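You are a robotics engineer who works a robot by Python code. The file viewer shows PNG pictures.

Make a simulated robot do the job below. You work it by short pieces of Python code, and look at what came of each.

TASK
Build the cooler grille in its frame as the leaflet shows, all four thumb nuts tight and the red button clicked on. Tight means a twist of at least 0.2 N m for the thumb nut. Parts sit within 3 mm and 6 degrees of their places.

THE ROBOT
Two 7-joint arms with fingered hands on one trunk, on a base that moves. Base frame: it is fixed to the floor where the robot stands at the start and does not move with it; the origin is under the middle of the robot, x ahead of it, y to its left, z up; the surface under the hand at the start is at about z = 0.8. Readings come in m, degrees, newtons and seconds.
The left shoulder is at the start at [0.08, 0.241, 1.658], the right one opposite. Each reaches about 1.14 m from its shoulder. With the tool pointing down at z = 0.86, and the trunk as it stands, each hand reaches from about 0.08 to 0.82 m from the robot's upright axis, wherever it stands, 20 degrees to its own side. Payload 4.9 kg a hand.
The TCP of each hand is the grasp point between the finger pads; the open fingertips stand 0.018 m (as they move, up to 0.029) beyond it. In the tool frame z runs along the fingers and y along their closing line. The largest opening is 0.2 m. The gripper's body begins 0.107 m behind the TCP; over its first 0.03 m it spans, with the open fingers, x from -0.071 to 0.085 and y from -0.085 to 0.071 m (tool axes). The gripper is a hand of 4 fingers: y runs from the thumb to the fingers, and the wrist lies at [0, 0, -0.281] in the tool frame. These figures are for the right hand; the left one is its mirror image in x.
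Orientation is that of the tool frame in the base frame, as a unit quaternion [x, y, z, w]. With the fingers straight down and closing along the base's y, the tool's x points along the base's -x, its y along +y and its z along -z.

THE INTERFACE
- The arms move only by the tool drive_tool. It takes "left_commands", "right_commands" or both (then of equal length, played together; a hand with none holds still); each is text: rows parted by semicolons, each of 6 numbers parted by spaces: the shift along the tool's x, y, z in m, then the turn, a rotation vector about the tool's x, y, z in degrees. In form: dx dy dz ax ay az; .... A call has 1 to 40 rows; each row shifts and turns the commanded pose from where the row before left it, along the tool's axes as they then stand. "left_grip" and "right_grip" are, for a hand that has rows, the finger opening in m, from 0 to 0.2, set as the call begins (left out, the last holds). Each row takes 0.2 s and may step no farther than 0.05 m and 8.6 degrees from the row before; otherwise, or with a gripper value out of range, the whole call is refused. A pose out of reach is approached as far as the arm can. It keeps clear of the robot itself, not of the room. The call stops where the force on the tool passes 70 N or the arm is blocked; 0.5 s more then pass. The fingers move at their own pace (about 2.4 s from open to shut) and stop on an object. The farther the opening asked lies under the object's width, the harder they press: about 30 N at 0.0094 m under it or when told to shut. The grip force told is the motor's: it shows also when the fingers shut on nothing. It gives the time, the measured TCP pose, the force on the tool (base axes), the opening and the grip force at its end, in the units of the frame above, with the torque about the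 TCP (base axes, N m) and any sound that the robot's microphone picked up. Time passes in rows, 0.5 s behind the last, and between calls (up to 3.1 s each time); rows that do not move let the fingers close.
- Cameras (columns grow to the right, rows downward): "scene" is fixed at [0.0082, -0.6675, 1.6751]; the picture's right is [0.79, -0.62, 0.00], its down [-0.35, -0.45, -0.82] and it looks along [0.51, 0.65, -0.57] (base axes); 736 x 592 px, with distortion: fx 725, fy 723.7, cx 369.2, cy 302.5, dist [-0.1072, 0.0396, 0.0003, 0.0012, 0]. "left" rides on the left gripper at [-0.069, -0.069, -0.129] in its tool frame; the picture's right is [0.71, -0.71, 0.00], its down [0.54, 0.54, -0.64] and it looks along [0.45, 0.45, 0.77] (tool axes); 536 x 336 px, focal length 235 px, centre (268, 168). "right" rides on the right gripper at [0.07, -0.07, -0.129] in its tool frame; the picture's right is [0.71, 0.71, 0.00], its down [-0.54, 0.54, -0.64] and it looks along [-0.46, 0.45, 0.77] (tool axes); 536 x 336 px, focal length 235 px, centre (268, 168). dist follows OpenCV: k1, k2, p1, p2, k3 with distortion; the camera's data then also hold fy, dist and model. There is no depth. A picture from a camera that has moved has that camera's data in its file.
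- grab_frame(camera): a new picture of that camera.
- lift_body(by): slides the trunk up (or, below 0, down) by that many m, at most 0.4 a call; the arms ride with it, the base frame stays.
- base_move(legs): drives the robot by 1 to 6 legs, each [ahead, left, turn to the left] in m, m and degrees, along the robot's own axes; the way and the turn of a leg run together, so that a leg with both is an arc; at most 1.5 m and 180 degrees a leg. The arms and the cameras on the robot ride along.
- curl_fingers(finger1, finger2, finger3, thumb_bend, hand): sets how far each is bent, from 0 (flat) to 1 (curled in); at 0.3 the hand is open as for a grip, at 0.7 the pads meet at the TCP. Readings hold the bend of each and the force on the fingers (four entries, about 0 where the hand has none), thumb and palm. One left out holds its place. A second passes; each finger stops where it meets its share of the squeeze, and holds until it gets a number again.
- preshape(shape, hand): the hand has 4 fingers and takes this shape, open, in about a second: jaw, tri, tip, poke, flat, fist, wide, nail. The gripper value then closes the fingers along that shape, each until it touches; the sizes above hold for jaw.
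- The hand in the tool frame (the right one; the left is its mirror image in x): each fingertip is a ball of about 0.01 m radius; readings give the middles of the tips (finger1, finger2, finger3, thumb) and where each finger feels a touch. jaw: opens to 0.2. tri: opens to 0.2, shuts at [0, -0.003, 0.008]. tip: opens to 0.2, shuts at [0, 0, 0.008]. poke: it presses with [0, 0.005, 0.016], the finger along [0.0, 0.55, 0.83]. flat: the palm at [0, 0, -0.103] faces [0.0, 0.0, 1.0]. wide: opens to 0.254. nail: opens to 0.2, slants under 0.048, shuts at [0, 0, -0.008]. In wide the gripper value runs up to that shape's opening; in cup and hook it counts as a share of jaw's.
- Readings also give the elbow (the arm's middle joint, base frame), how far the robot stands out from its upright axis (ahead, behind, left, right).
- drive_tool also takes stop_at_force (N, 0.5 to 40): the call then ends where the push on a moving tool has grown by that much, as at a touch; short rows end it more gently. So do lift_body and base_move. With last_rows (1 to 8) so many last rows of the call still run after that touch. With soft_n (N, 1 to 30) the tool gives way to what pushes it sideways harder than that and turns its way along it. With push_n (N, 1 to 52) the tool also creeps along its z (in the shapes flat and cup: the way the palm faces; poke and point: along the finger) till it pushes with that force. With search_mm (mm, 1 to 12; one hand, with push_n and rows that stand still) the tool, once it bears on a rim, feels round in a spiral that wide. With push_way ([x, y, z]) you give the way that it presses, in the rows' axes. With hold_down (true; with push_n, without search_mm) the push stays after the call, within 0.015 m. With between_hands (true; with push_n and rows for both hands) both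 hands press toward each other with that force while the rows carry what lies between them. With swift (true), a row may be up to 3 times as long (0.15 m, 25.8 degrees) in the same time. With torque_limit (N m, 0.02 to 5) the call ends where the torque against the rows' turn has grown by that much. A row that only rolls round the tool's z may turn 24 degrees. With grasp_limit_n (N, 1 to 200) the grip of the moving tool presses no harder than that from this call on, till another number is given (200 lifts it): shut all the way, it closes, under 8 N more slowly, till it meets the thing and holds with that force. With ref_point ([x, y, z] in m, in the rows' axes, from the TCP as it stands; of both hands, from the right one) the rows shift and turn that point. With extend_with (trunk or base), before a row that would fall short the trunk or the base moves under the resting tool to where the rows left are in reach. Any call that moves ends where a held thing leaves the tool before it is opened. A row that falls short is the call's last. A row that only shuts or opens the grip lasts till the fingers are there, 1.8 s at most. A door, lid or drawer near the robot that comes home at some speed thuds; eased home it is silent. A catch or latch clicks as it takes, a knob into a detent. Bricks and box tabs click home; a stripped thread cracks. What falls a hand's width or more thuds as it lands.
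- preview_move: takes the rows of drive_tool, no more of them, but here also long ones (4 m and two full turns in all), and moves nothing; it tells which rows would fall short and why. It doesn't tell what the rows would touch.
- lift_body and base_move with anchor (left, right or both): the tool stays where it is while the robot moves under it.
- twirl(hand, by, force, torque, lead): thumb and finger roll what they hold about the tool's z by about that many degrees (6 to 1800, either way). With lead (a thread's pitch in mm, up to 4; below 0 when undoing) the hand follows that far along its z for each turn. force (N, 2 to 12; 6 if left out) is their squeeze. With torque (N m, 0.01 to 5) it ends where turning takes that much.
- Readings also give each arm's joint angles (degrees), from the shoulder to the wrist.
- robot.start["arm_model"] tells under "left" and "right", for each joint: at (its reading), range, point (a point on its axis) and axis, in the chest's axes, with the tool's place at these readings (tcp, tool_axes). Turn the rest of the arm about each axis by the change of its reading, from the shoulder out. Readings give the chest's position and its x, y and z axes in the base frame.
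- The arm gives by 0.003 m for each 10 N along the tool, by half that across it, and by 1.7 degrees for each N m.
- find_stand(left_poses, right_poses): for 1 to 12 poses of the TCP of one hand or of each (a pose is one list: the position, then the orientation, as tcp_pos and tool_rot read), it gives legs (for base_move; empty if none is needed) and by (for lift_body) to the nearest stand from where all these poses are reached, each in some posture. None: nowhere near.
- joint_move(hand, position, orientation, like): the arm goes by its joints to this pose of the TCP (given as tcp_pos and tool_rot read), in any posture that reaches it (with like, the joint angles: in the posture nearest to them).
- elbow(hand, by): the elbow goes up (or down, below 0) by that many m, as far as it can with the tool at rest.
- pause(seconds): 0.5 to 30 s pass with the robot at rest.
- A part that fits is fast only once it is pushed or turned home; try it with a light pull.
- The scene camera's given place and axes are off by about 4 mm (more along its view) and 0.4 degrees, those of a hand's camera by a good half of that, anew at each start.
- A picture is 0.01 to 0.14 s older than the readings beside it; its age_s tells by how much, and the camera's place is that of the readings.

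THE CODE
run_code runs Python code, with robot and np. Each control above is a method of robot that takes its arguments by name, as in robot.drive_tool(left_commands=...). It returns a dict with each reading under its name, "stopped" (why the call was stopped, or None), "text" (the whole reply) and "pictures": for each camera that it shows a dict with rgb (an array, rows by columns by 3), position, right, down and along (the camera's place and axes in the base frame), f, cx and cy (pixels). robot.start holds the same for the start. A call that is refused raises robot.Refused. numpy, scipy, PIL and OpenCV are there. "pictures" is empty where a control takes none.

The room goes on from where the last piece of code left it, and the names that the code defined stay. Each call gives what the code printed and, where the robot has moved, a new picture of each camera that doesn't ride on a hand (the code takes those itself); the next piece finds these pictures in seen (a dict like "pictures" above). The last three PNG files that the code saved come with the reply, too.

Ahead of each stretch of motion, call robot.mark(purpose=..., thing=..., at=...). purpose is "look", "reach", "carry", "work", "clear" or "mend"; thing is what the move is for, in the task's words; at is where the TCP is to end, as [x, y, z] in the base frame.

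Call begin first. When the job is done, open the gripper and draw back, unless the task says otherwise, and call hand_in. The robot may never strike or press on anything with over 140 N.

Request:
begin()

```text
The code runs in /workdir/runs/start0.
time_s: 0.0
left_tcp_pos: [0.66, 0.4855, 1.1343]
left_tool_rot: [0.0, 1.0, 0.0, -0.001]
left_ft_force: [0.8, -0.3, 0.3]
left_torque: [0.02, -0.03, -0.03]
left_width: 0.1997
left_grip_force: 0.1
left_shape: jaw
left_bend: [0.3, 0.3, 0.3, 0.3]
left_finger forces: [0.0, 0.1, 0.0, 0.0, 0.1, 0.0]
left_fingertips: [[-0.1104, 0.0003, 0.0083], [0.0008, 0.1102, 0.0077], [0.1093, 0.0, 0.0076], [0.0001, -0.1099, 0.0083]]
left_joint angles: [20.8, 26.3, 3.1, 89.6, -1.5, -115.6, 65.7]
left_elbow: [0.2985, 0.3283, 1.2773]
right_tcp_pos: [0.6515, -0.1829, 1.0768]
right_tool_rot: [-0.001, 1.0, 0.0, -0.001]
right_ft_force: [0.0, 0.5, -0.3]
right_torque: [0.02, -0.02, -0.01]
right_width: 0.1997
right_grip_force: 0.1
right_shape: jaw
right_bend: [0.3, 0.3, 0.3, 0.3]
right_finger forces: [0.0, 0.0, 0.0, 0.0, 0.1, 0.0]
right_fingertips: [[0.1086, 0.0002, 0.0086], [0.0004, 0.1093, 0.0077], [-0.1091, -0.0001, 0.0075], [0.0001, -0.1096, 0.0081]]
right_joint angles: [39.4, 78.5, -117.6, 95.0, 74.5, -64.2, -27.9]
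right_elbow: [0.4388, -0.4881, 1.5484]
trunk travel left (down, up): [-0.676, 0.164]
robot x, y, heading: [-0.0018, -0.0009, -0.2]
stands out: [0.781, 0.3, 0.607, 0.575]
chest position: [0.0084, -0.0002, 1.6573]
chest axes: [[1.0, 0.0, -0.0048], [0.0, 1.0, -0.0002], [0.0048, 0.0002, 1.0]]
at 0 s; pictures: scene
```

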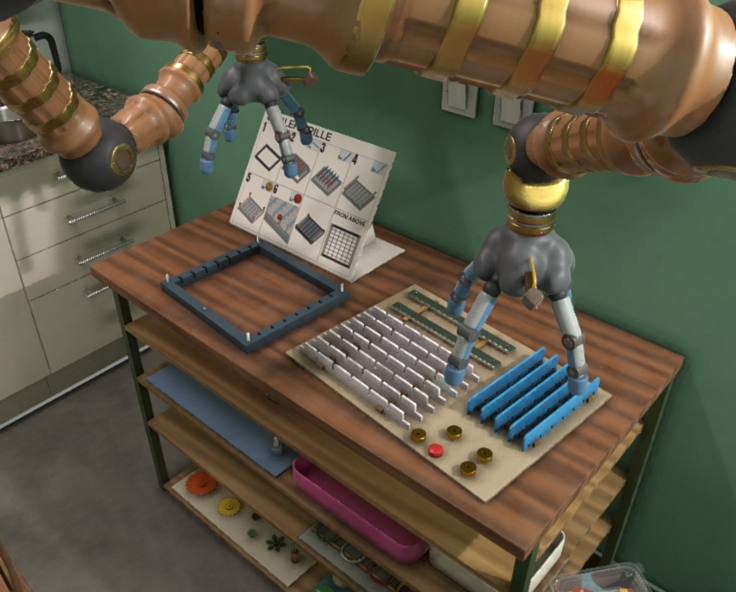

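```python
from PIL import Image
import cv2, os
print(robot.start.keys())
print(robot.start['arm_model'])
def save(p,name,scale=1,crop=None):
    im=Image.fromarray(p['rgb'] if isinstance(p,dict) else p)
    if crop: im=im.crop(crop)
    if scale!=1: im=im.resize((int(im.width*scale),int(im.height*scale)),Image.LANCZOS)
    im.save(name)
def grab(c):
    r=robot.grab_frame(camera=c)
    return r['pictures'][c]
S=grab('scene');L=grab('left');R=grab('right')
for k,v in S.items():
    if k!='rgb': print(k,v)
for k,v in L.items():
    if k!='rgb': print(k,v)
save(S,'s.png',4,(215,100,415,300)); save(L,'l.png',2); save(R,'r.png',2)
```

```text
dict_keys(['stopped', 'text', 'time_s', 'left_tcp_pos', 'left_tool_rot', 'left_ft_force', 'left_torque', 'left_width', 'left_grip_force', 'left_shape', 'left_bend', 'left_finger forces', 'left_fingertips', 'left_joint angles', 'left_elbow', 'right_tcp_pos', 'right_tool_rot', 'right_ft_force', 'right_torque', 'right_width', 'right_grip_force', 'right_shape', 'right_bend', 'right_finger forces', 'right_fingertips', 'right_joint angles', 'right_elbow', 'trunk travel left (down, up)', 'robot x, y, heading', 'stands out', 'chest position', 'chest axes', 'pictures', 'arm_model'])
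{'left': {'at': [20.84, 26.26, 3.15, 89.61, -1.46, -115.62, 65.7], 'range': [[-107.0, 107.0], [-66.0, 124.0], [-147.0, 147.0], [2.0, 147.0], [-164.0, 164.0], [-115.0, 115.0], [-172.0, 172.0]], 'point': [[0.0716, 0.2407, 0.1108], [0.0721, 0.2407, 0.0005], [0.1281, 0.2618, -0.1195], [0.2926, 0.3264, -0.3812], [0.4178, 0.3819, -0.3603], [0.6474, 0.486, -0.2369], [0.648, 0.486, -0.3069]], 'axis': [[-0.0048, -0.0002, 1.0], [0.3558, -0.9346, 0.0016], [-0.4177, -0.1575, 0.8948], [0.4012, -0.9156, 0.0261], [-0.818, -0.3709, -0.4396], [0.4115, -0.9114, 0.0033], [-0.0086, -0.0003, 1.0]], 'slides': [False, False, False, False, False, False, False], 'tcp': [0.6498, 0.4861, -0.5176], 'tool_axes': [[-1.0, 0.0, -0.0086], [0.0, 1.0, 0.0003], [0.0086, 0.0003, -1.0]]}, 'right': {'at': [39.4, 78.5, -117.56, 95.05, 74.46, -64.19, -27.87], 'range': [[-107.0, 107.0], [-66.0, 124.0], [-147.0, 147.0], [2.0, 147.0], [-164.0, 164.0], [-115.0, 115.0], [-172.0, 172.0]], 'point': [[0.0716, -0.2412, 0.1108], [0.0721, -0.2412, 0.0005], [0.1738, -0.3246, -0.0258], [0.4316, -0.4885, -0.1058], [0.5208, -0.4064, -0.1726], [0.6401, -0.1831, -0.2938], [0.6406, -0.183, -0.3638]], 'axis': [[0.0048, 0.0002, -1.0], [-0.6347, -0.7728, -0.0031], [0.7582, -0.6219, -0.1959], [0.4261, 0.2452, 0.8708], [0.4249, 0.7956, -0.4319], [0.8836, -0.4682, 0.007], [0.008, 0.0001, -1.0]], 'slides': [False, False, False, False, False, False, False], 'tcp': [0.6423, -0.183, -0.5745], 'tool_axes': [[-1.0, 0.0008, -0.008], [0.0008, 1.0, 0.0001], [0.008, 0.0001, -1.0]]}}
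position [ 0.0082 -0.6675  1.6751]
right [ 0.7859 -0.6183  0.    ]
down [-0.3531 -0.4488 -0.8209]
along [ 0.5076  0.6452 -0.571 ]
f 725.0
cx 369.2
cy 302.5
fy 723.7
dist [-0.1072  0.0396  0.0003  0.0012  0.    ]
model radial
age_s 0.102
position [0.7311 0.4159 1.2634]
right [-0.7071 -0.7071  0.0019]
down [-0.5408  0.5425  0.6429]
along [-0.4557  0.4535 -0.766 ]
f 235.0
cx 268.0
cy 168.0
age_s 0.098
at 0 s; pictures: s.png, l.png, r.png
```

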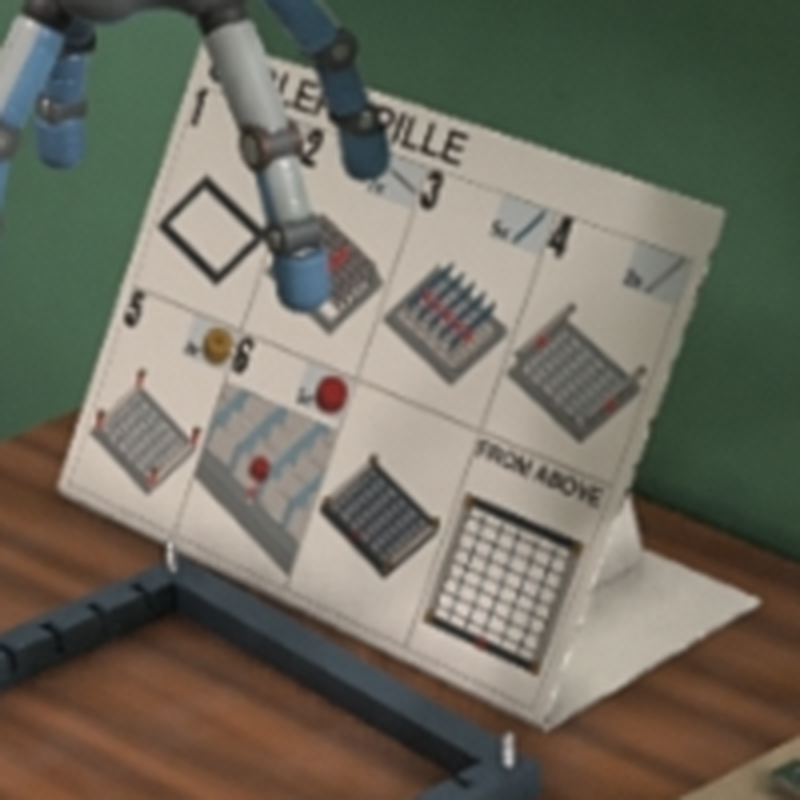

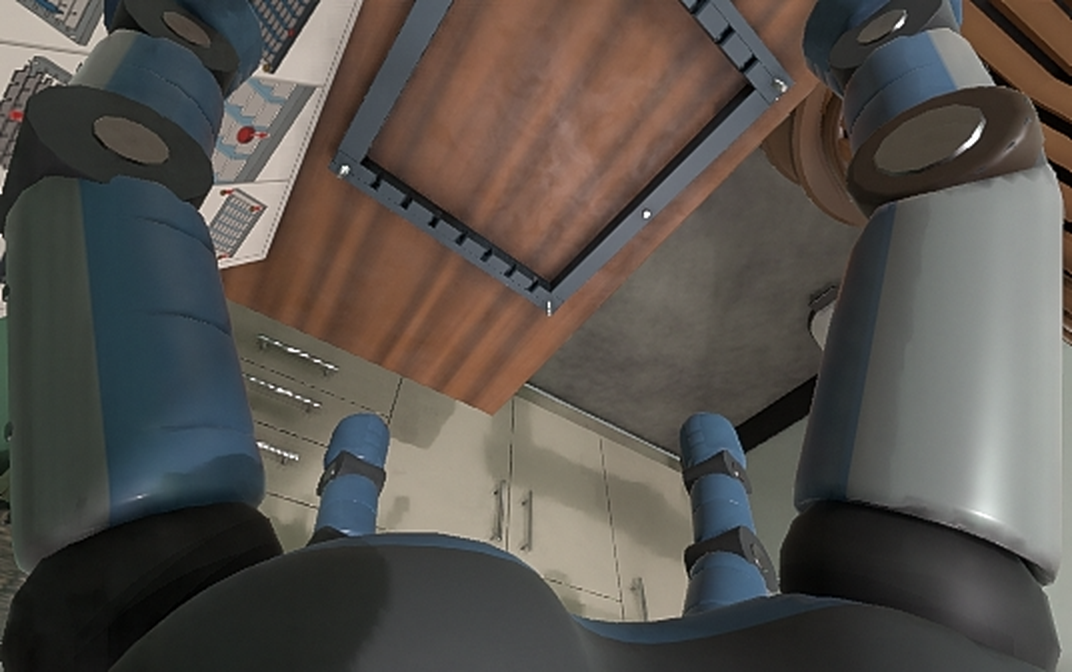

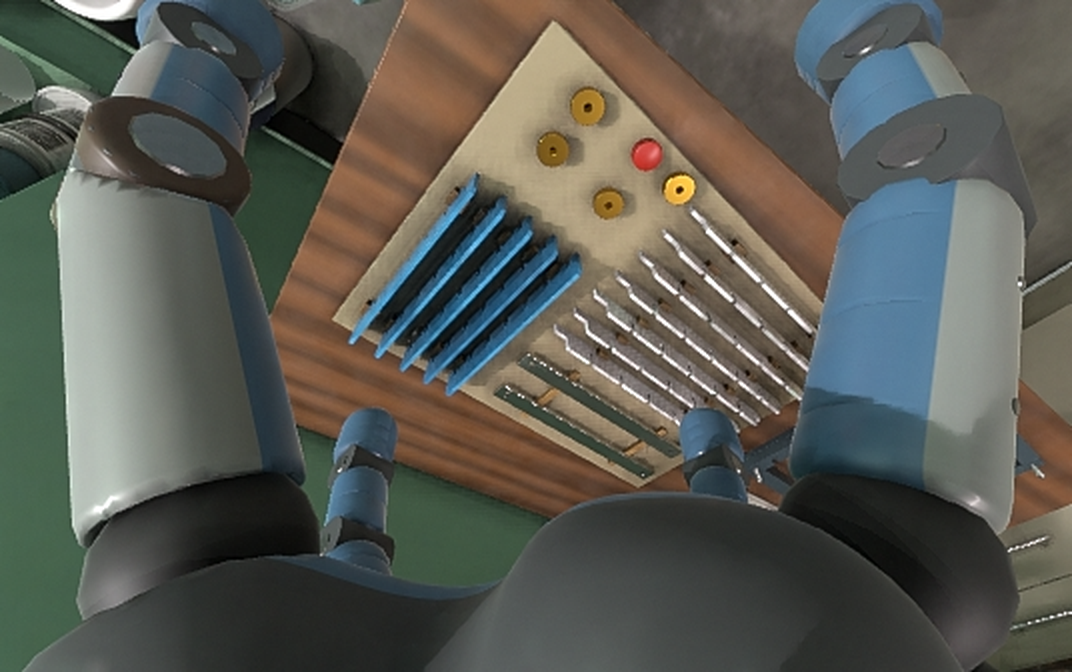

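```python
save(S,'s1.png',5,(150,225,360,360)); save(S,'s2.png',5,(280,275,530,450)); save(S,'s3.png',5,(395,330,625,505))
```

```text
at 0 s; pictures: s1.png, s2.png, s3.png
```

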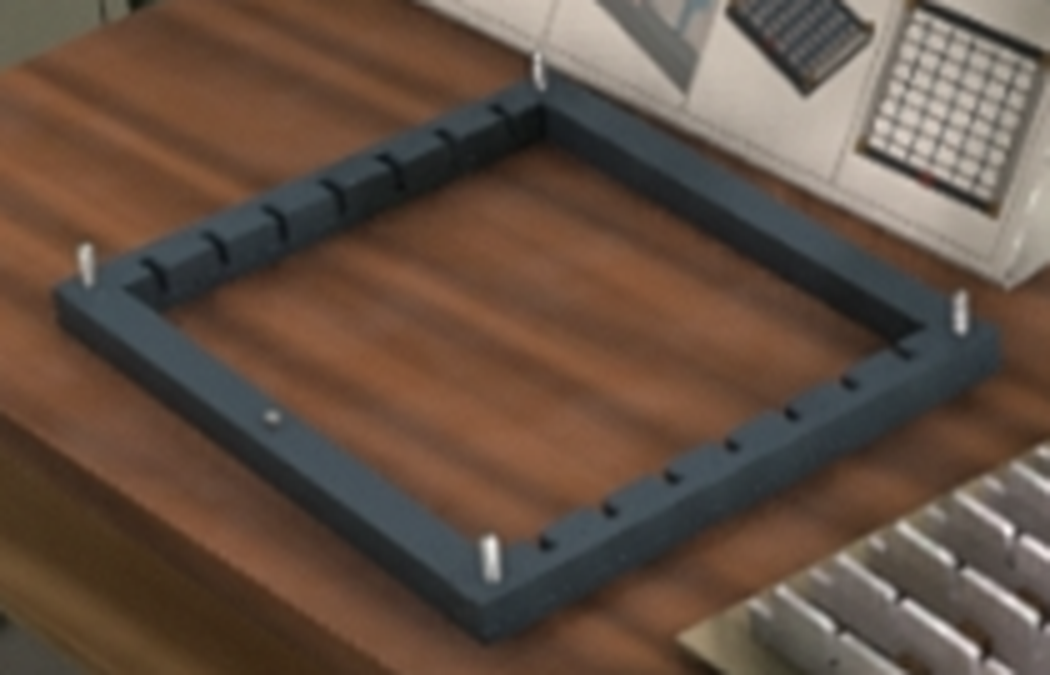

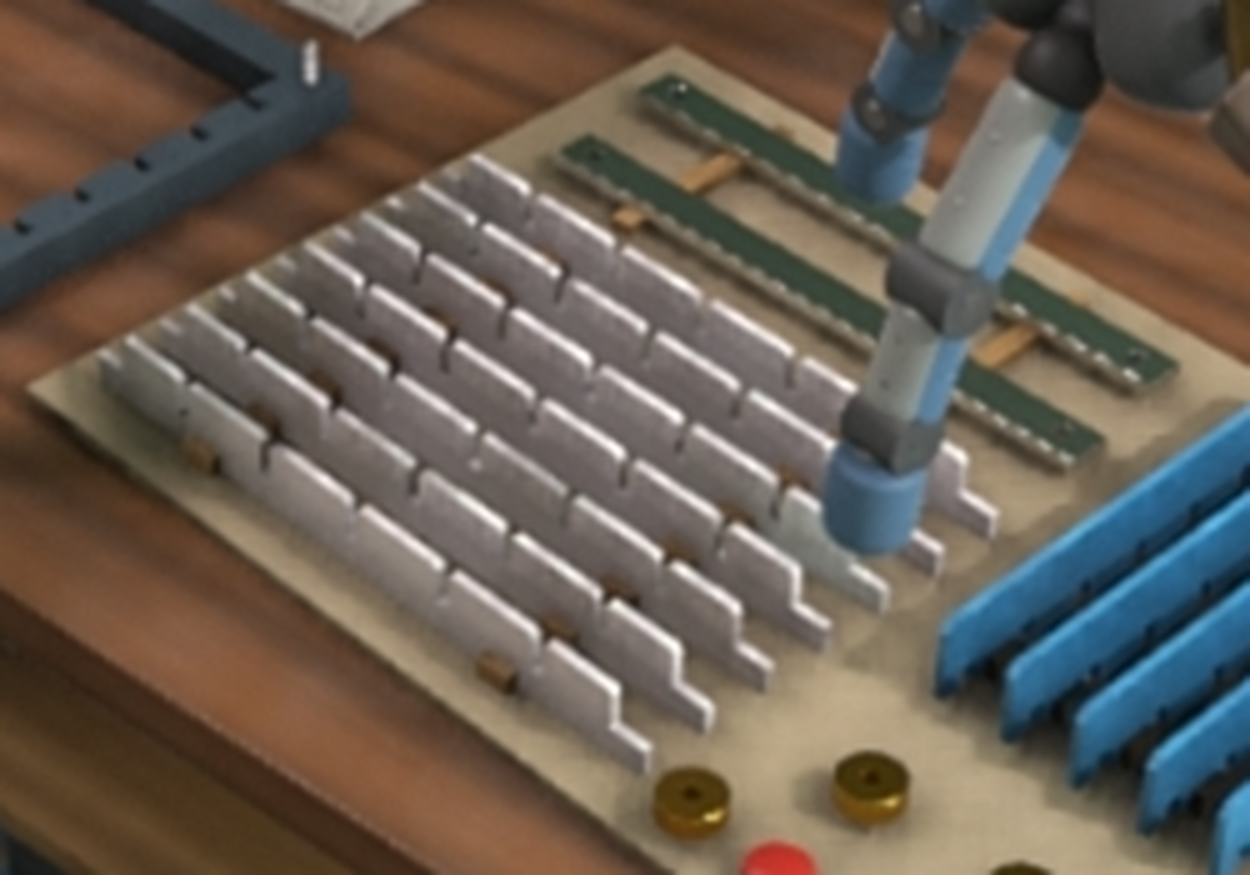

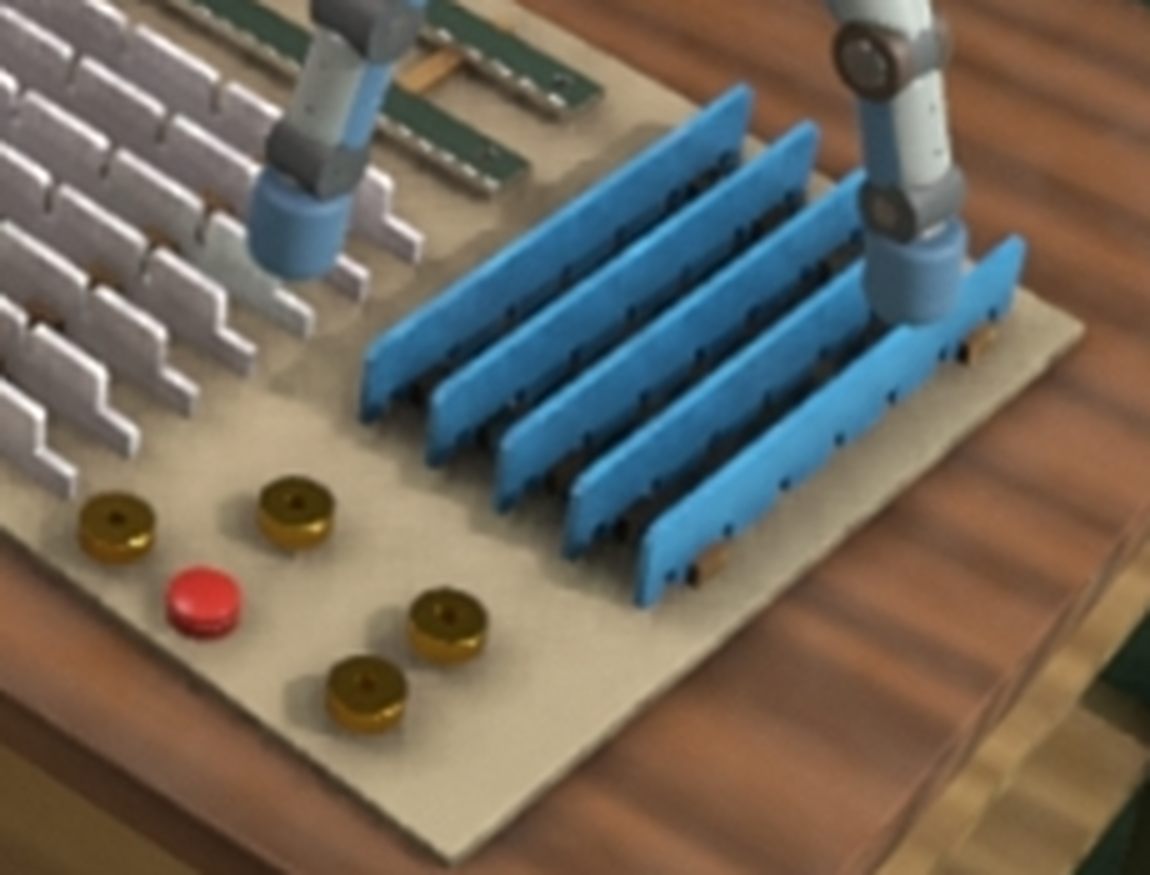

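```python
save(R,'r1.png',6,(160,70,340,220)); save(R,'r2.png',6,(235,80,420,250)); save(L,'l1.png',5,(155,0,410,170))
```

```text
at 0 s; pictures: r1.png, r2.png, l1.png
```

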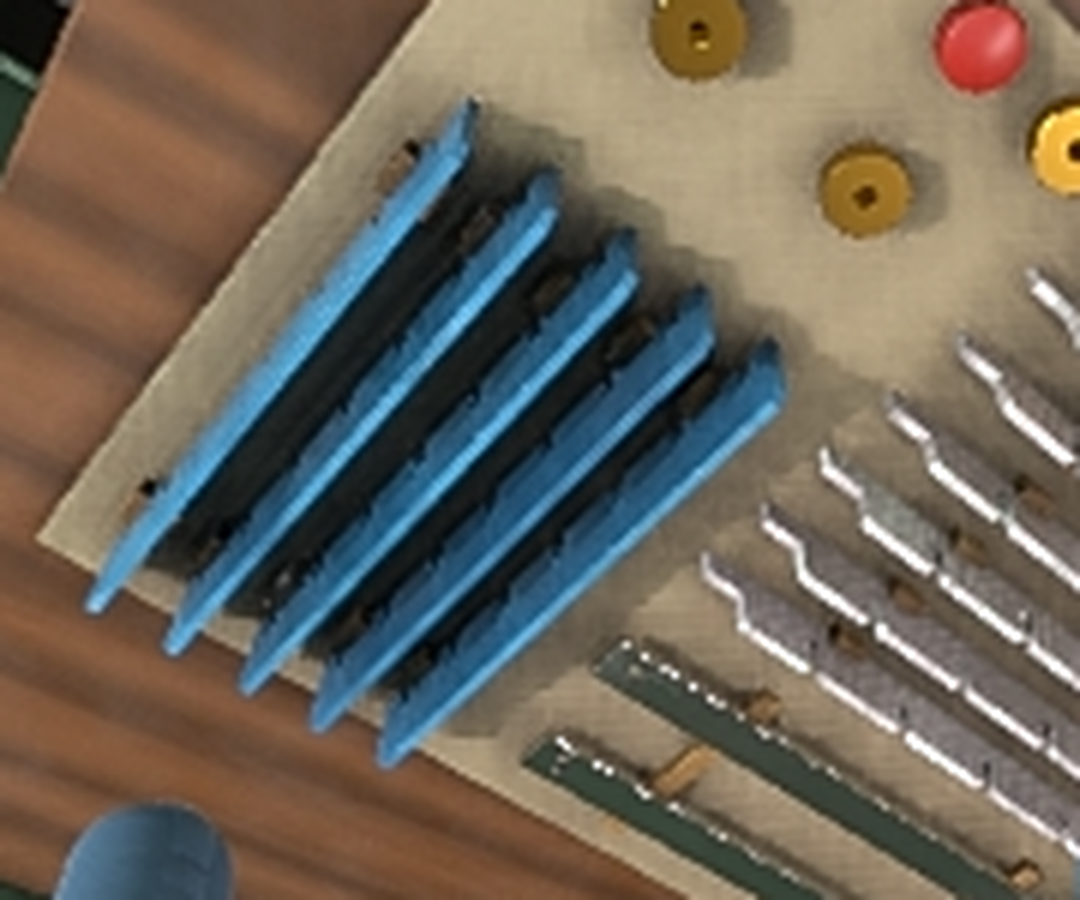

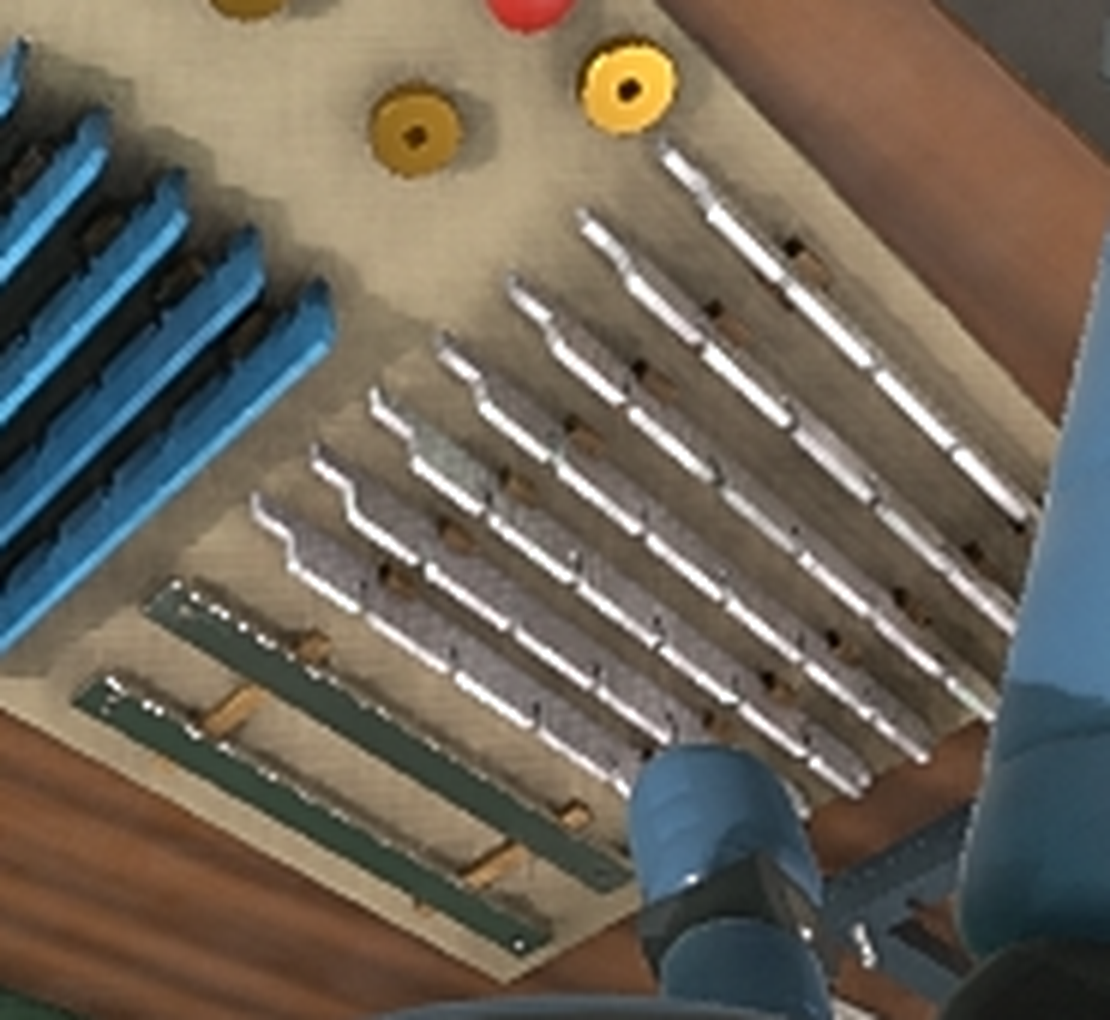

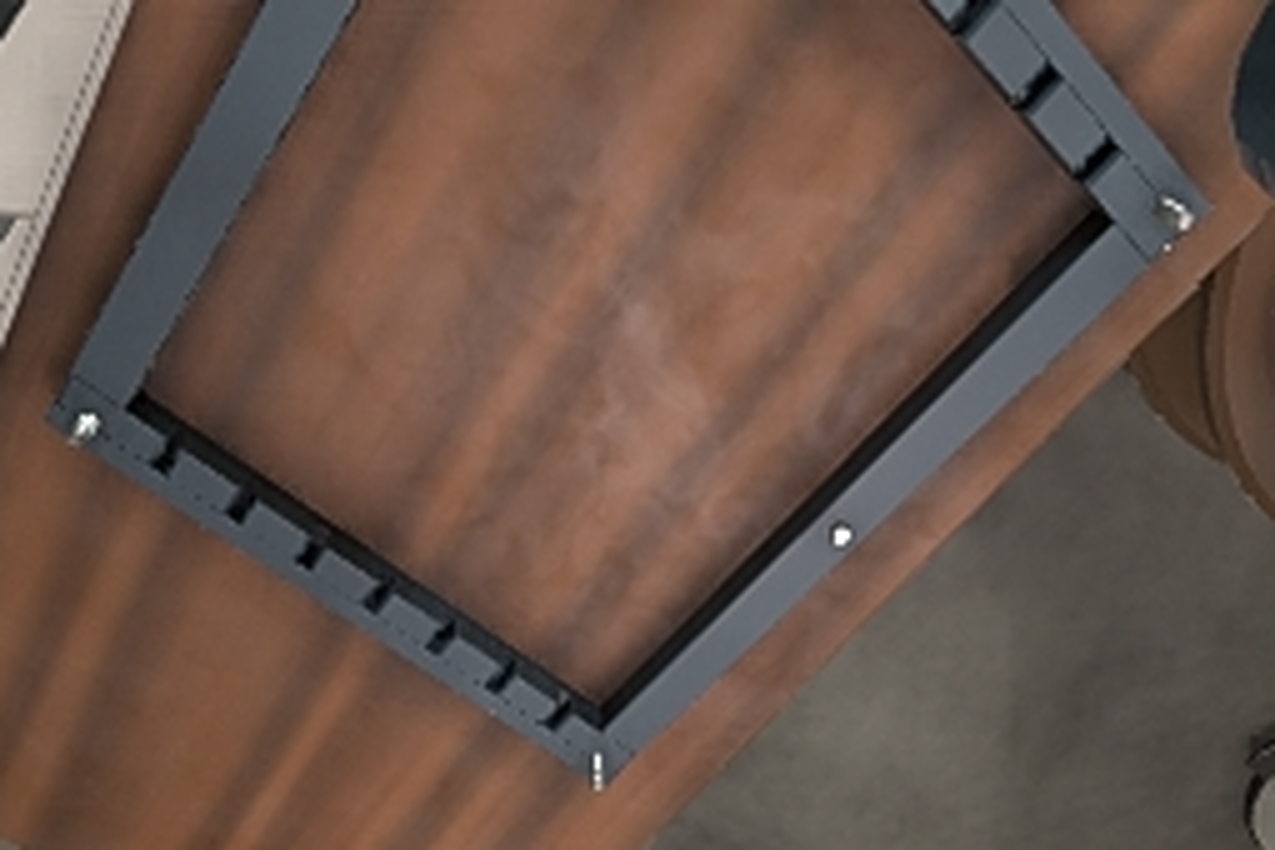

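```python
from scipy.spatial.transform import Rotation as Rot
from scipy.optimize import least_squares
def K(c):
    return np.array([[c['f'],0,c['cx']],[0,c.get('fy',c['f']),c['cy']],[0,0,1.]])
def Rm(c):
    M=np.array([c['right'],c['down'],c['along']],float)
    U,_,V=np.linalg.svd(M); return U@V
def proj(c,P):
    P=np.asarray(P,float); sh=P.shape[:-1]
    q=(P.reshape(-1,3)-np.array(c['position']))@Rm(c).T
    x=q[:,0]/q[:,2];y=q[:,1]/q[:,2]
    if 'dist' in c:
        k1,k2,p1,p2,k3=c['dist'];r2=x*x+y*y;d=1+k1*r2+k2*r2*r2+k3*r2**3
        x,y=x*d+2*p1*x*y+p2*(r2+2*x*x),y*d+p1*(r2+2*y*y)+2*p2*x*y
    u=np.stack([c['f']*x+c['cx'],c.get('fy',c['f'])*y+c['cy']],-1)
    u[q[:,2]<=0]=-1e4
    return u.reshape(sh+(2,))
def ray(c,uv):
    uv=np.asarray(uv,float).reshape(-1,1,2)
    n=cv2.undistortPoints(uv,K(c),np.array(c['dist']) if 'dist' in c else None).reshape(-1,2)
    d=np.c_[n,np.ones(len(n))]@Rm(c)
    return d/np.linalg.norm(d,axis=1,keepdims=True)
def onz(c,uv,z):
    d=ray(c,uv);o=np.array(c['position'])
    return (o+d*((z-o[2])/d[:,2])[:,None]).squeeze()
def tri(obs):
    A=np.zeros((3,3));b=np.zeros(3)
    for c,uv in obs:
        d=ray(c,uv)[0];M=np.eye(3)-np.outer(d,d);A+=M;b+=M@np.array(c['position'])
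    P=np.linalg.solve(A,b)
    return P,[np.round(proj(c,P)-np.array(uv),1) for c,uv in obs]
from PIL import ImageDraw
def ortho(c,z,x0,x1,y0,y1,res=0.0005,name=None,grid=0.02):
    # picture: up=+x, left=+y
    xs=np.arange(x1,x0,-res);ys=np.arange(y1,y0,-res)
    X,Y=np.meshgrid(xs,ys,indexing='ij')
    uv=proj(c,np.stack([X,Y,np.full_like(X,z)],-1)).astype(np.float32)
    im=cv2.remap(c['rgb'],uv[...,0],uv[...,1],cv2.INTER_CUBIC)
    if name:
        I=Image.fromarray(im);d=ImageDraw.Draw(I)
        if grid:
            for x in np.arange(np.ceil(x0/grid)*grid,x1,grid):
                r=(x1-x)/res;d.line([(0,r),(8,r)],fill='yellow');d.text((10,r-5),'%.2f'%x,fill='yellow')
            for y in np.arange(np.ceil(y0/grid)*grid,y1,grid):
                r=(y1-y)/res;d.line([(r,0),(r,8)],fill='yellow');d.text((r-12,10),'%.2f'%y,fill='yellow')
        I.save(name)
    return im
# crop pixel -> image pixel
def cp(x,y,crop,s): return (crop[0]+(x+0.5)/s-0.5, crop[1]+(y+0.5)/s-0.5)
S0,L0,R0=S,L,R
c1=(150,225);cl=(155,0)
for n,a,b in [('stud near left base',(87,282),(597,758)),('stud near right base',(491,578),(1165,208)),('stud far left',(540,88),(90,420)),('button',(272,416),(841,536))]:
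    print(n,tri([(S,cp(*a,c1,5)),(L,cp(*b,cl,5))]))
c3=(395,330)
for n,a,b in [('nut1',(117,518),(679.5/2-.25,189/2-.25)),('nut2',(296,500),(608/2,205/2)),('nut3',(448,612),(553/2,150/2)),('nut4',(367,682),(588/2,107/2)),('btn',(204,593),(647/2,155/2))]:
    print(n,tri([(S,cp(*a,c3,5)),(R,b)]))
print('mat corner',tri([(S,cp(452,860,c3,5)),(R,(553/2,20/2))]))
print('mat corner',tri([(S,cp(1083,325,c3,5)),(R,(333/2,319/2))]))
```

```text
stud near left base (array([0.48111463, 0.64433434, 0.80782966]), [array([2.6, 1.7]), array([-0. ,  2.8])])
stud near right base (array([0.51294698, 0.34038918, 0.81604134]), [array([4.3, 0.9]), array([-0.4,  5.5])])
stud far left (array([0.73591717, 0.67600538, 0.80127414]), [array([3.9, 1.1]), array([1.2, 5.1])])
button (array([0.49474724, 0.49122959, 0.81577125]), [array([3.1, 1.3]), array([-0. ,  3.5])])
nut1 (array([ 0.61055276, -0.03836223,  0.80207604]), [array([1.6, 1.4]), array([1.6, 1.1])])
nut2 (array([ 0.66451358, -0.0701923 ,  0.80194905]), [array([2.3, 1.4]), array([2.2, 1.1])])
nut3 (array([ 0.66340455, -0.14326659,  0.80969967]), [array([3. , 0.9]), array([2.9, 0.8])])
nut4 (array([ 0.62174714, -0.14779046,  0.80868523]), [array([2.7, 1.1]), array([2.8, 0.9])])
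btn (array([ 0.61267858, -0.08082669,  0.79938565]), [array([2.2, 1.4]), array([2.2, 1.1])])
mat corner (array([ 0.6022467 , -0.2071883 ,  0.79343412]), [array([3. , 0.8]), array([3.1, 0.7])])
mat corner (array([ 0.94222411, -0.18552873,  0.81437075]), [array([ 2.6, -2.2]), array([ 2.4, -1.9])])
at 0 s; pictures: none, as the robot has not moved
```

```python
ortho(S,0.82,0.42,1.0,-0.25,0.72,0.0007,'o1.png',0.05)
ortho(R,0.82,0.55,1.0,-0.25,0.35,0.0005,'o2.png',0.05)
ortho(L,0.82,0.42,0.8,0.3,0.72,0.0005,'o3.png',0.05);
```

```text
at 0 s; pictures: o1.png, o2.png, o3.png
```

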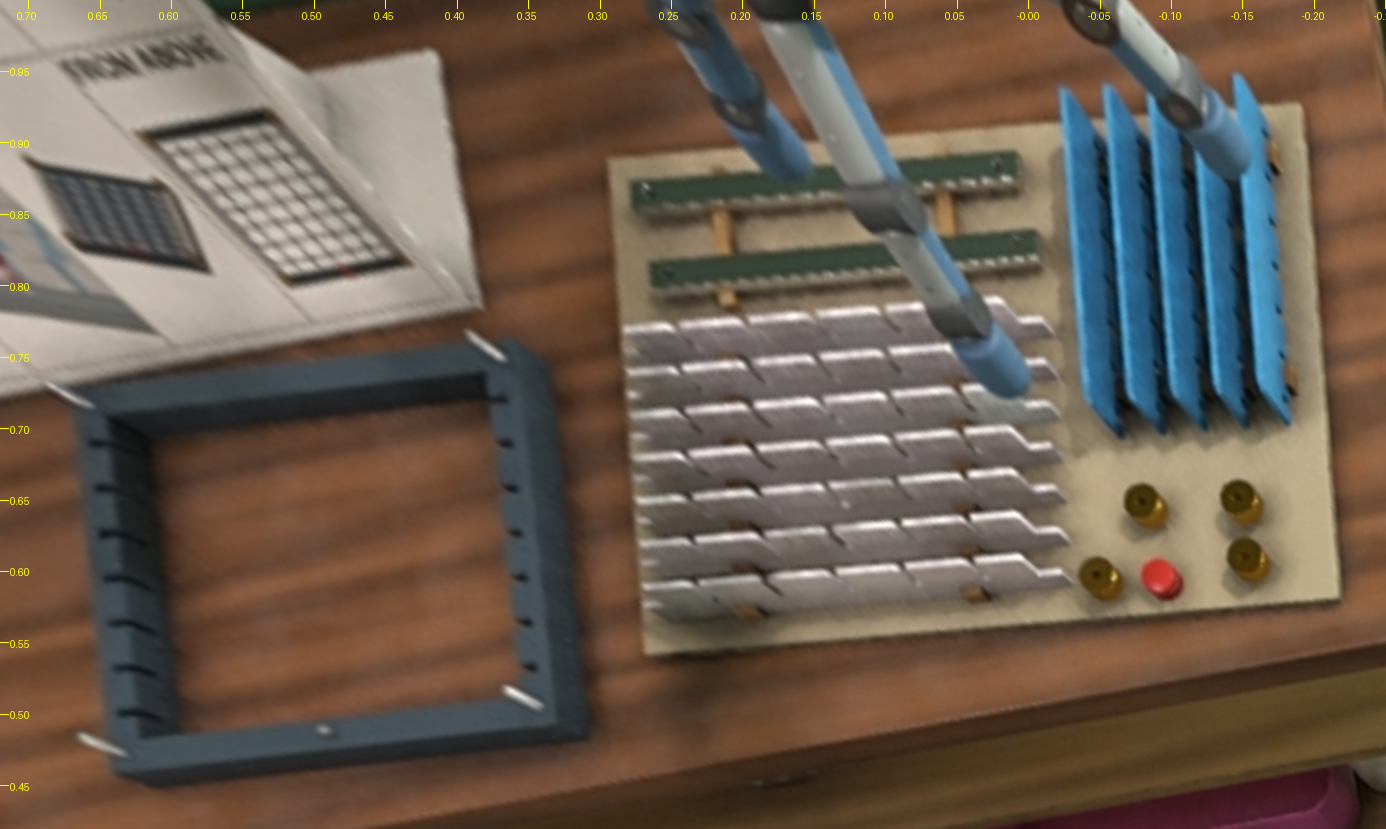

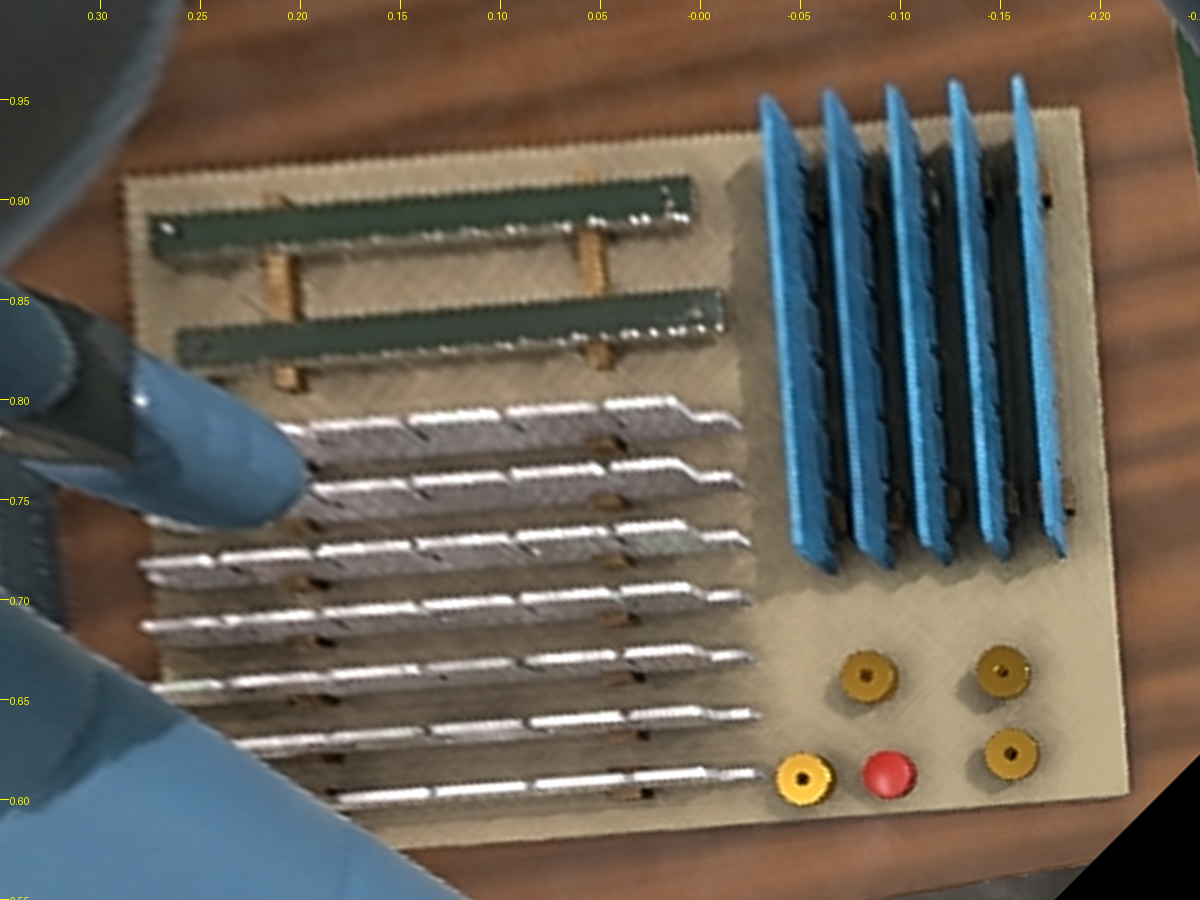

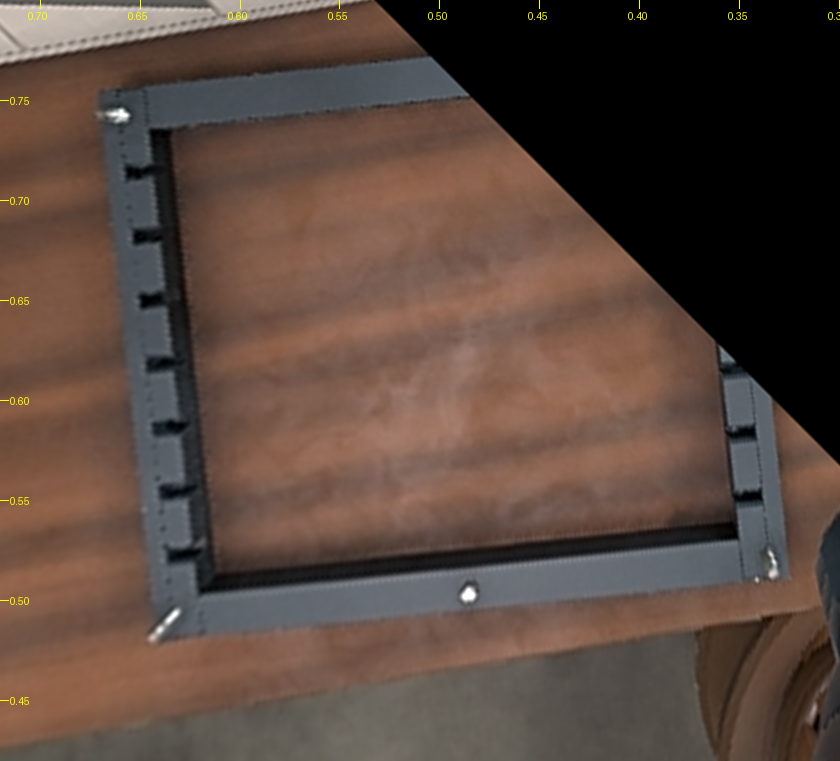

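```python
def leaf(S,name):
    src=np.float32([cp(207,48,(215,100),4),cp(726,211,(215,100),4),cp(548,729,(215,100),4),cp(59,490,(215,100),4)])
    H=cv2.getPerspectiveTransform(src,np.float32([[0,0],[1400,0],[1400,1000],[0,1000]]))
    Image.fromarray(cv2.warpPerspective(S['rgb'],H,(1400,1000),flags=cv2.INTER_LANCZOS4)).save(name)
    return src
stack=np.mean([grab('scene')['rgb'].astype(float) for i in range(8)],0)
Sa=dict(S0);Sa['rgb']=stack.round().astype(np.uint8)
src=leaf(Sa,'leaf.png')
print(onz(S0,src[2],0.795),onz(S0,src[3],0.795))
def Qd(yaw):  # tool down, turned by yaw (deg) about base z from the standard
    return Rot.from_euler('z',yaw,degrees=True)*Rot.from_quat([0,1,0,0])
def pose(p,yaw): return list(p)+list(Qd(yaw).as_quat())
ps=[pose([0.61,0.13,0.83],-41),pose([0.78,0.14,0.83],-41),pose([0.83,-0.16,0.84],49),pose([0.83,-0.16,0.93],49),pose([0.62,-0.15,0.81],0),pose([0.74,0.66,0.84],0),pose([0.49,0.63,0.84],0),pose([0.89,0.14,0.82],-41),pose([0.63,0.5,0.93],-41)]
r=robot.find_stand(left_poses=ps);print(r)
print({k:robot.start[k] for k in ['left_tcp_pos','left_tool_rot','left_fingertips']})
```

```text
[0.80950671 0.41404436 0.795     ] [0.73263309 0.82955765 0.795     ]
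{'stopped': None, 'text': 'legs: [[0.15, 0.0, 0.0], [0.0, 0.0, -15.0]]\nby: -0.3', 'legs': [[0.15, 0.0, 0.0], [0.0, 0.0, -15.0]], 'by': -0.3, 'pictures': {}}
{'left_tcp_pos': [0.66, 0.4855, 1.1343], 'left_tool_rot': [0.0, 1.0, 0.0, -0.001], 'left_fingertips': [[-0.1104, 0.0003, 0.0083], [0.0008, 0.1102, 0.0077], [0.1093, 0.0, 0.0076], [0.0001, -0.1099, 0.0083]]}
at 0 s; pictures: scene, leaf.png
```

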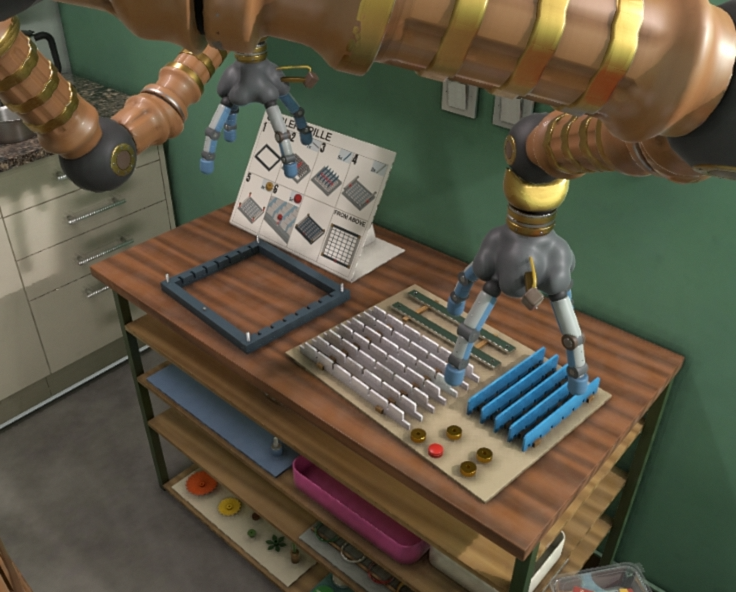

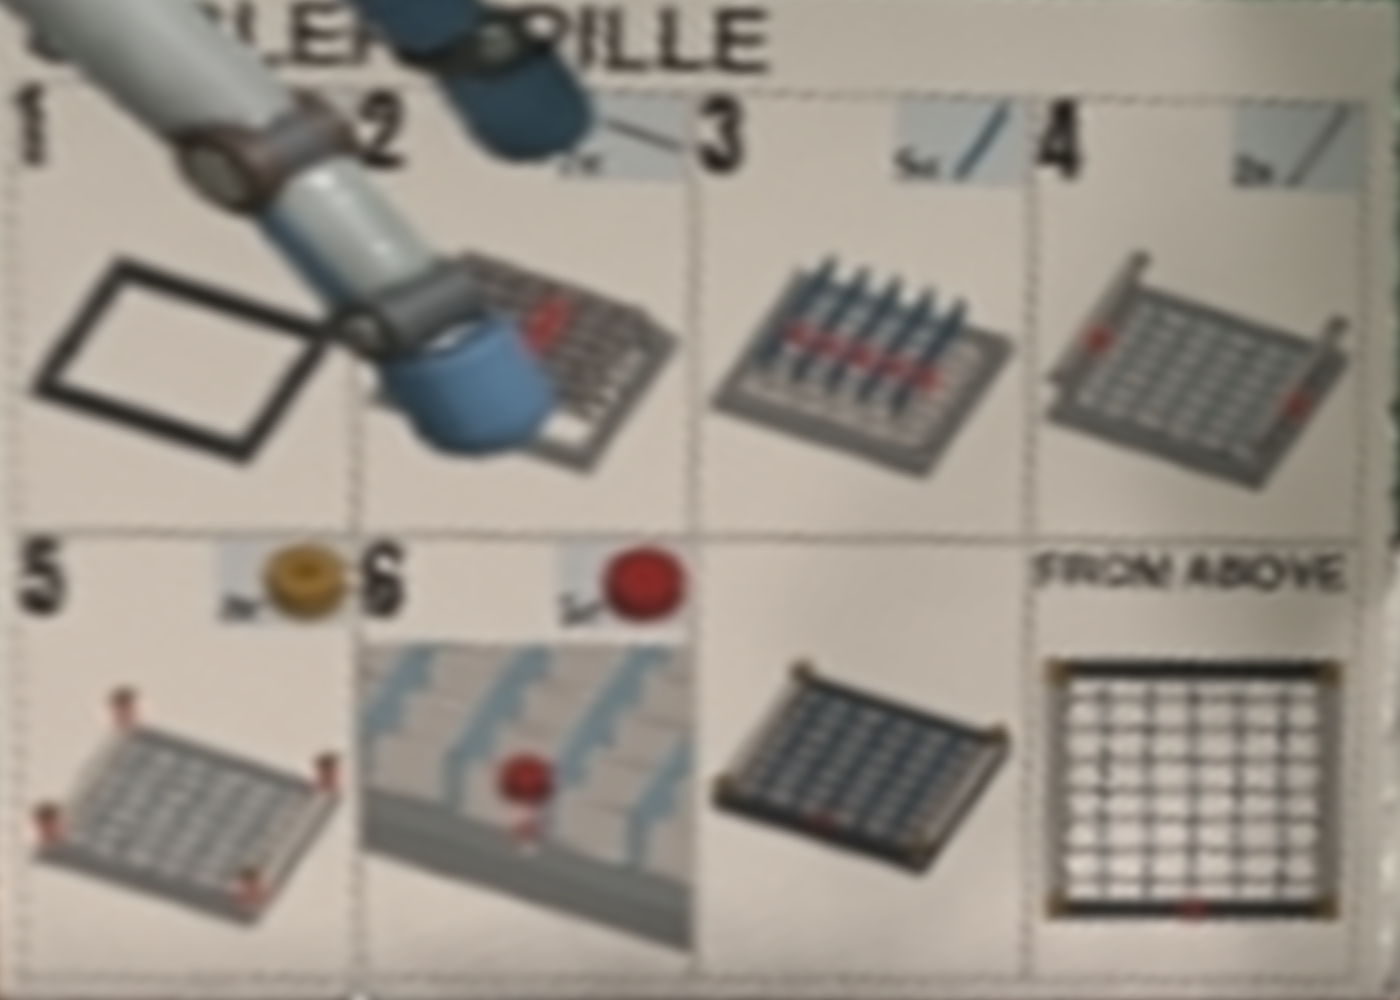

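```python
tc=onz(S0,[(91,268),(524,557),(685,359)],0.795);print(tc)
AM=robot.start['arm_model']
def fk(h,q):
    m=AM[h];T=np.eye(4);pts=[]
    for i in range(7):
        a=np.array(m['axis'][i]);p=np.array(m['point'][i])
        pts.append(T[:3,:3]@p+T[:3,3])
        Rr=Rot.from_rotvec(a/np.linalg.norm(a)*np.radians(q[i]-m['at'][i])).as_matrix()
        M=np.eye(4);M[:3,:3]=Rr;M[:3,3]=p-Rr@p;T=T@M
    return T[:3,:3]@np.array(m['tcp'])+T[:3,3],T[:3,:3]@np.array(m['tool_axes']).T,pts
def ik(h,p,Rt,q0,chest,head=0,w=1e-4):
    Rb=Rot.from_euler('z',head,degrees=True).as_matrix()
    pc=Rb.T@(np.array(p)-chest);Rc=Rb.T@Rt.as_matrix()
    rg=np.array(AM[h]['range'])
    def f(q):
        a,b,_=fk(h,q);return np.r_[(a-pc)*10,Rot.from_matrix(b@Rc.T).as_rotvec(),w*(q-q0)*0.1]
    s=least_squares(f,np.clip(q0,rg[:,0]+3.1,rg[:,1]-3.1),bounds=(rg[:,0]+3,rg[:,1]-3))
    return s.x,np.linalg.norm(s.fun[:3])/10,np.degrees(np.linalg.norm(s.fun[3:6]))
q0=np.array([20,60,-60,80,40,-80,40.])
for chest,head in [((0.13,-0.03,1.40),-8),((0.15,0,1.36),-15)]:
  print(chest,head)
  for p in ps+[pose([0.63,0.5,0.93],49),pose([0.63,0.5,0.83],49)]:
    q,e,a=ik('left',p[:3],Rot.from_quat(p[3:]),q0,np.array(chest),head)
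    print(np.round(p[:3],2),q.round(0),round(e,4),round(a,1))
```

```text
[[ 0.36923542  0.83748904  0.795     ]
 [ 0.56991557 -0.31067636  0.795     ]
 [ 1.15383915 -0.20402702  0.795     ]]
(0.13, -0.03, 1.4) -8
[0.61 0.13 0.83] [  80.   42. -113.  124.   39. -102.  106.] 0.0 0.0
[0.78 0.14 0.83] [  46.   23.  -57.   99.   21. -111.   73.] 0.0 0.0
[ 0.83 -0.16  0.84] [ -25.   34.    3.   71.   -2. -105.  169.] 0.0 0.0
[ 0.83 -0.16  0.93] [ -45.   42.   37.   78.  -25. -112.  153.] 0.0 0.0
[ 0.62 -0.15  0.81] [  10.   16.  -53.  102.   14. -111.  145.] 0.0 0.0
[0.74 0.66 0.84] [  75.   38.  -42.   73.   25. -102.   64.] 0.0 0.0
[0.49 0.63 0.84] [ 104.   98. -138.  108.   82.  -42.  102.] 0.0 0.0
[0.89 0.14 0.82] [  36.   38.  -56.   78.   32. -100.   76.] 0.0 0.0
[0.63 0.5  0.93] [ 104.   70. -102.  115.   67.  -89.   71.] 0.0 0.0
[0.63 0.5  0.93] [ 104.   70. -102.  115.   67.  -89.  161.] 0.0 0.0
[0.63 0.5  0.83] [ 104.   64. -109.  108.   59.  -82.  157.] 0.0 0.0
(0.15, 0, 1.36) -15
[0.61 0.13 0.83] [  85.   46. -115.  133.   42. -104.  116.] 0.0 0.0
[0.78 0.14 0.83] [  67.   32.  -81.  110.   35. -112.   90.] 0.0 0.0
[ 0.83 -0.16  0.84] [ -33.   32.   20.   82.  -11. -112.  165.] 0.0 0.0
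[ 0.83 -0.16  0.93] [ -54.   49.   58.   87.  -43. -112.  143.] 0.0 0.0
[ 0.62 -0.15  0.81] [  30.   28.  -80.  109.   30. -112.  166.] 0.0 0.0
[0.74 0.66 0.84] [  86.   33.  -39.   87.   21. -112.   62.] 0.0 0.0
[0.49 0.63 0.84] [ 104.  107. -144.  114.   87.  -45.  107.] 0.0068 10.5
[0.89 0.14 0.82] [  45.   33.  -54.   90.   28. -109.   78.] 0.0 0.0
[0.63 0.5  0.93] [ 104.  104. -122.  124.   83.  -56.   82.] 0.0 0.0
[0.63 0.5  0.93] [ 104.  104. -122.  123.   86.  -55.  169.] 0.0005 1.9
[0.63 0.5  0.83] [ 104.   90. -126.  117.   75.  -58.  169.] 0.0007 2.3
at 0 s; pictures: none, as the robot has not moved
```

```python
import time
req=[([0.60,0.12,0.82],-41),([0.60,0.12,0.90],-41),([0.79,0.14,0.90],-41),([0.54,0.49,0.90],-41),([0.73,0.5,0.82],-41),([0.83,-0.17,0.83],-131),([0.83,-0.17,0.92],-131),([0.63,0.6,0.92],-131),([0.89,0.14,0.81],-41),([0.62,-0.15,0.81],-86),([0.74,0.66,0.84],-86),([0.49,0.63,0.84],-86),([0.51,0.33,0.86],-86)]
def margin(chest,head):
    Rb=Rot.from_euler('z',head,degrees=True).as_matrix();rg=np.array(AM['left']['range']);out=[]
    for p,yaw in req:
        pc=Rb.T@(np.array(p)-chest);Rc=Rb.T@Qd(yaw).as_matrix()
        def f(q):
            a,b,_=fk('left',q)
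            m=np.minimum(q-rg[:,0],rg[:,1]-q)
            return np.r_[(a-pc)*30,3*Rot.from_matrix(b@Rc.T).as_rotvec(),0.02*np.exp(-m/15)]
        s=least_squares(f,np.array([40,50,-70,85,40,-90,20.]),max_nfev=25)
        q=s.x;m=np.minimum(q-rg[:,0],rg[:,1]-q);out.append((int(m.min()) if np.linalg.norm(s.fun[:3])<0.02 else -99,int(m.argmin())+1))
    return out
t=time.time()
for chest,head in [((0.15,-0.02,1.50),0),((0.15,-0.02,1.43),0),((0.15,-0.08,1.50),0),((0.12,-0.08,1.45),0),((0.15,-0.08,1.45),0)]:
    print(chest,head,margin(np.array(chest),head),round(time.time()-t))
```

```text
(0.15, -0.02, 1.5) 0 [(20, 6), (27, 3), (22, 6), (15, 3), (31, 1), (45, 4), (42, 6), (20, 1), (45, 6), (26, 6), (32, 1), (9, 1), (11, 3)] 1
(0.15, -0.02, 1.43) 0 [(26, 3), (20, 4), (15, 6), (14, 1), (26, 1), (43, 6), (40, 6), (18, 1), (39, 6), (20, 6), (28, 1), (-12, 1), (14, 4)] 3
(0.15, -0.08, 1.5) 0 [(19, 1), (25, 3), (19, 6), (9, 1), (31, 1), (45, 6), (42, 6), (18, 1), (45, 6), (28, 6), (35, 1), (-1, 1), (11, 3)] 5
(0.12, -0.08, 1.45) 0 [(27, 3), (25, 4), (11, 6), (14, 1), (33, 1), (44, 6), (40, 6), (17, 1), (44, 6), (27, 6), (37, 1), (3, 1), (17, 3)] 6
(0.15, -0.08, 1.45) 0 [(24, 3), (21, 4), (14, 6), (10, 1), (26, 1), (43, 6), (40, 6), (16, 1), (43, 6), (24, 6), (32, 1), (2, 1), (11, 1)] 8
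at 0 s; pictures: none, as the robot has not moved
```

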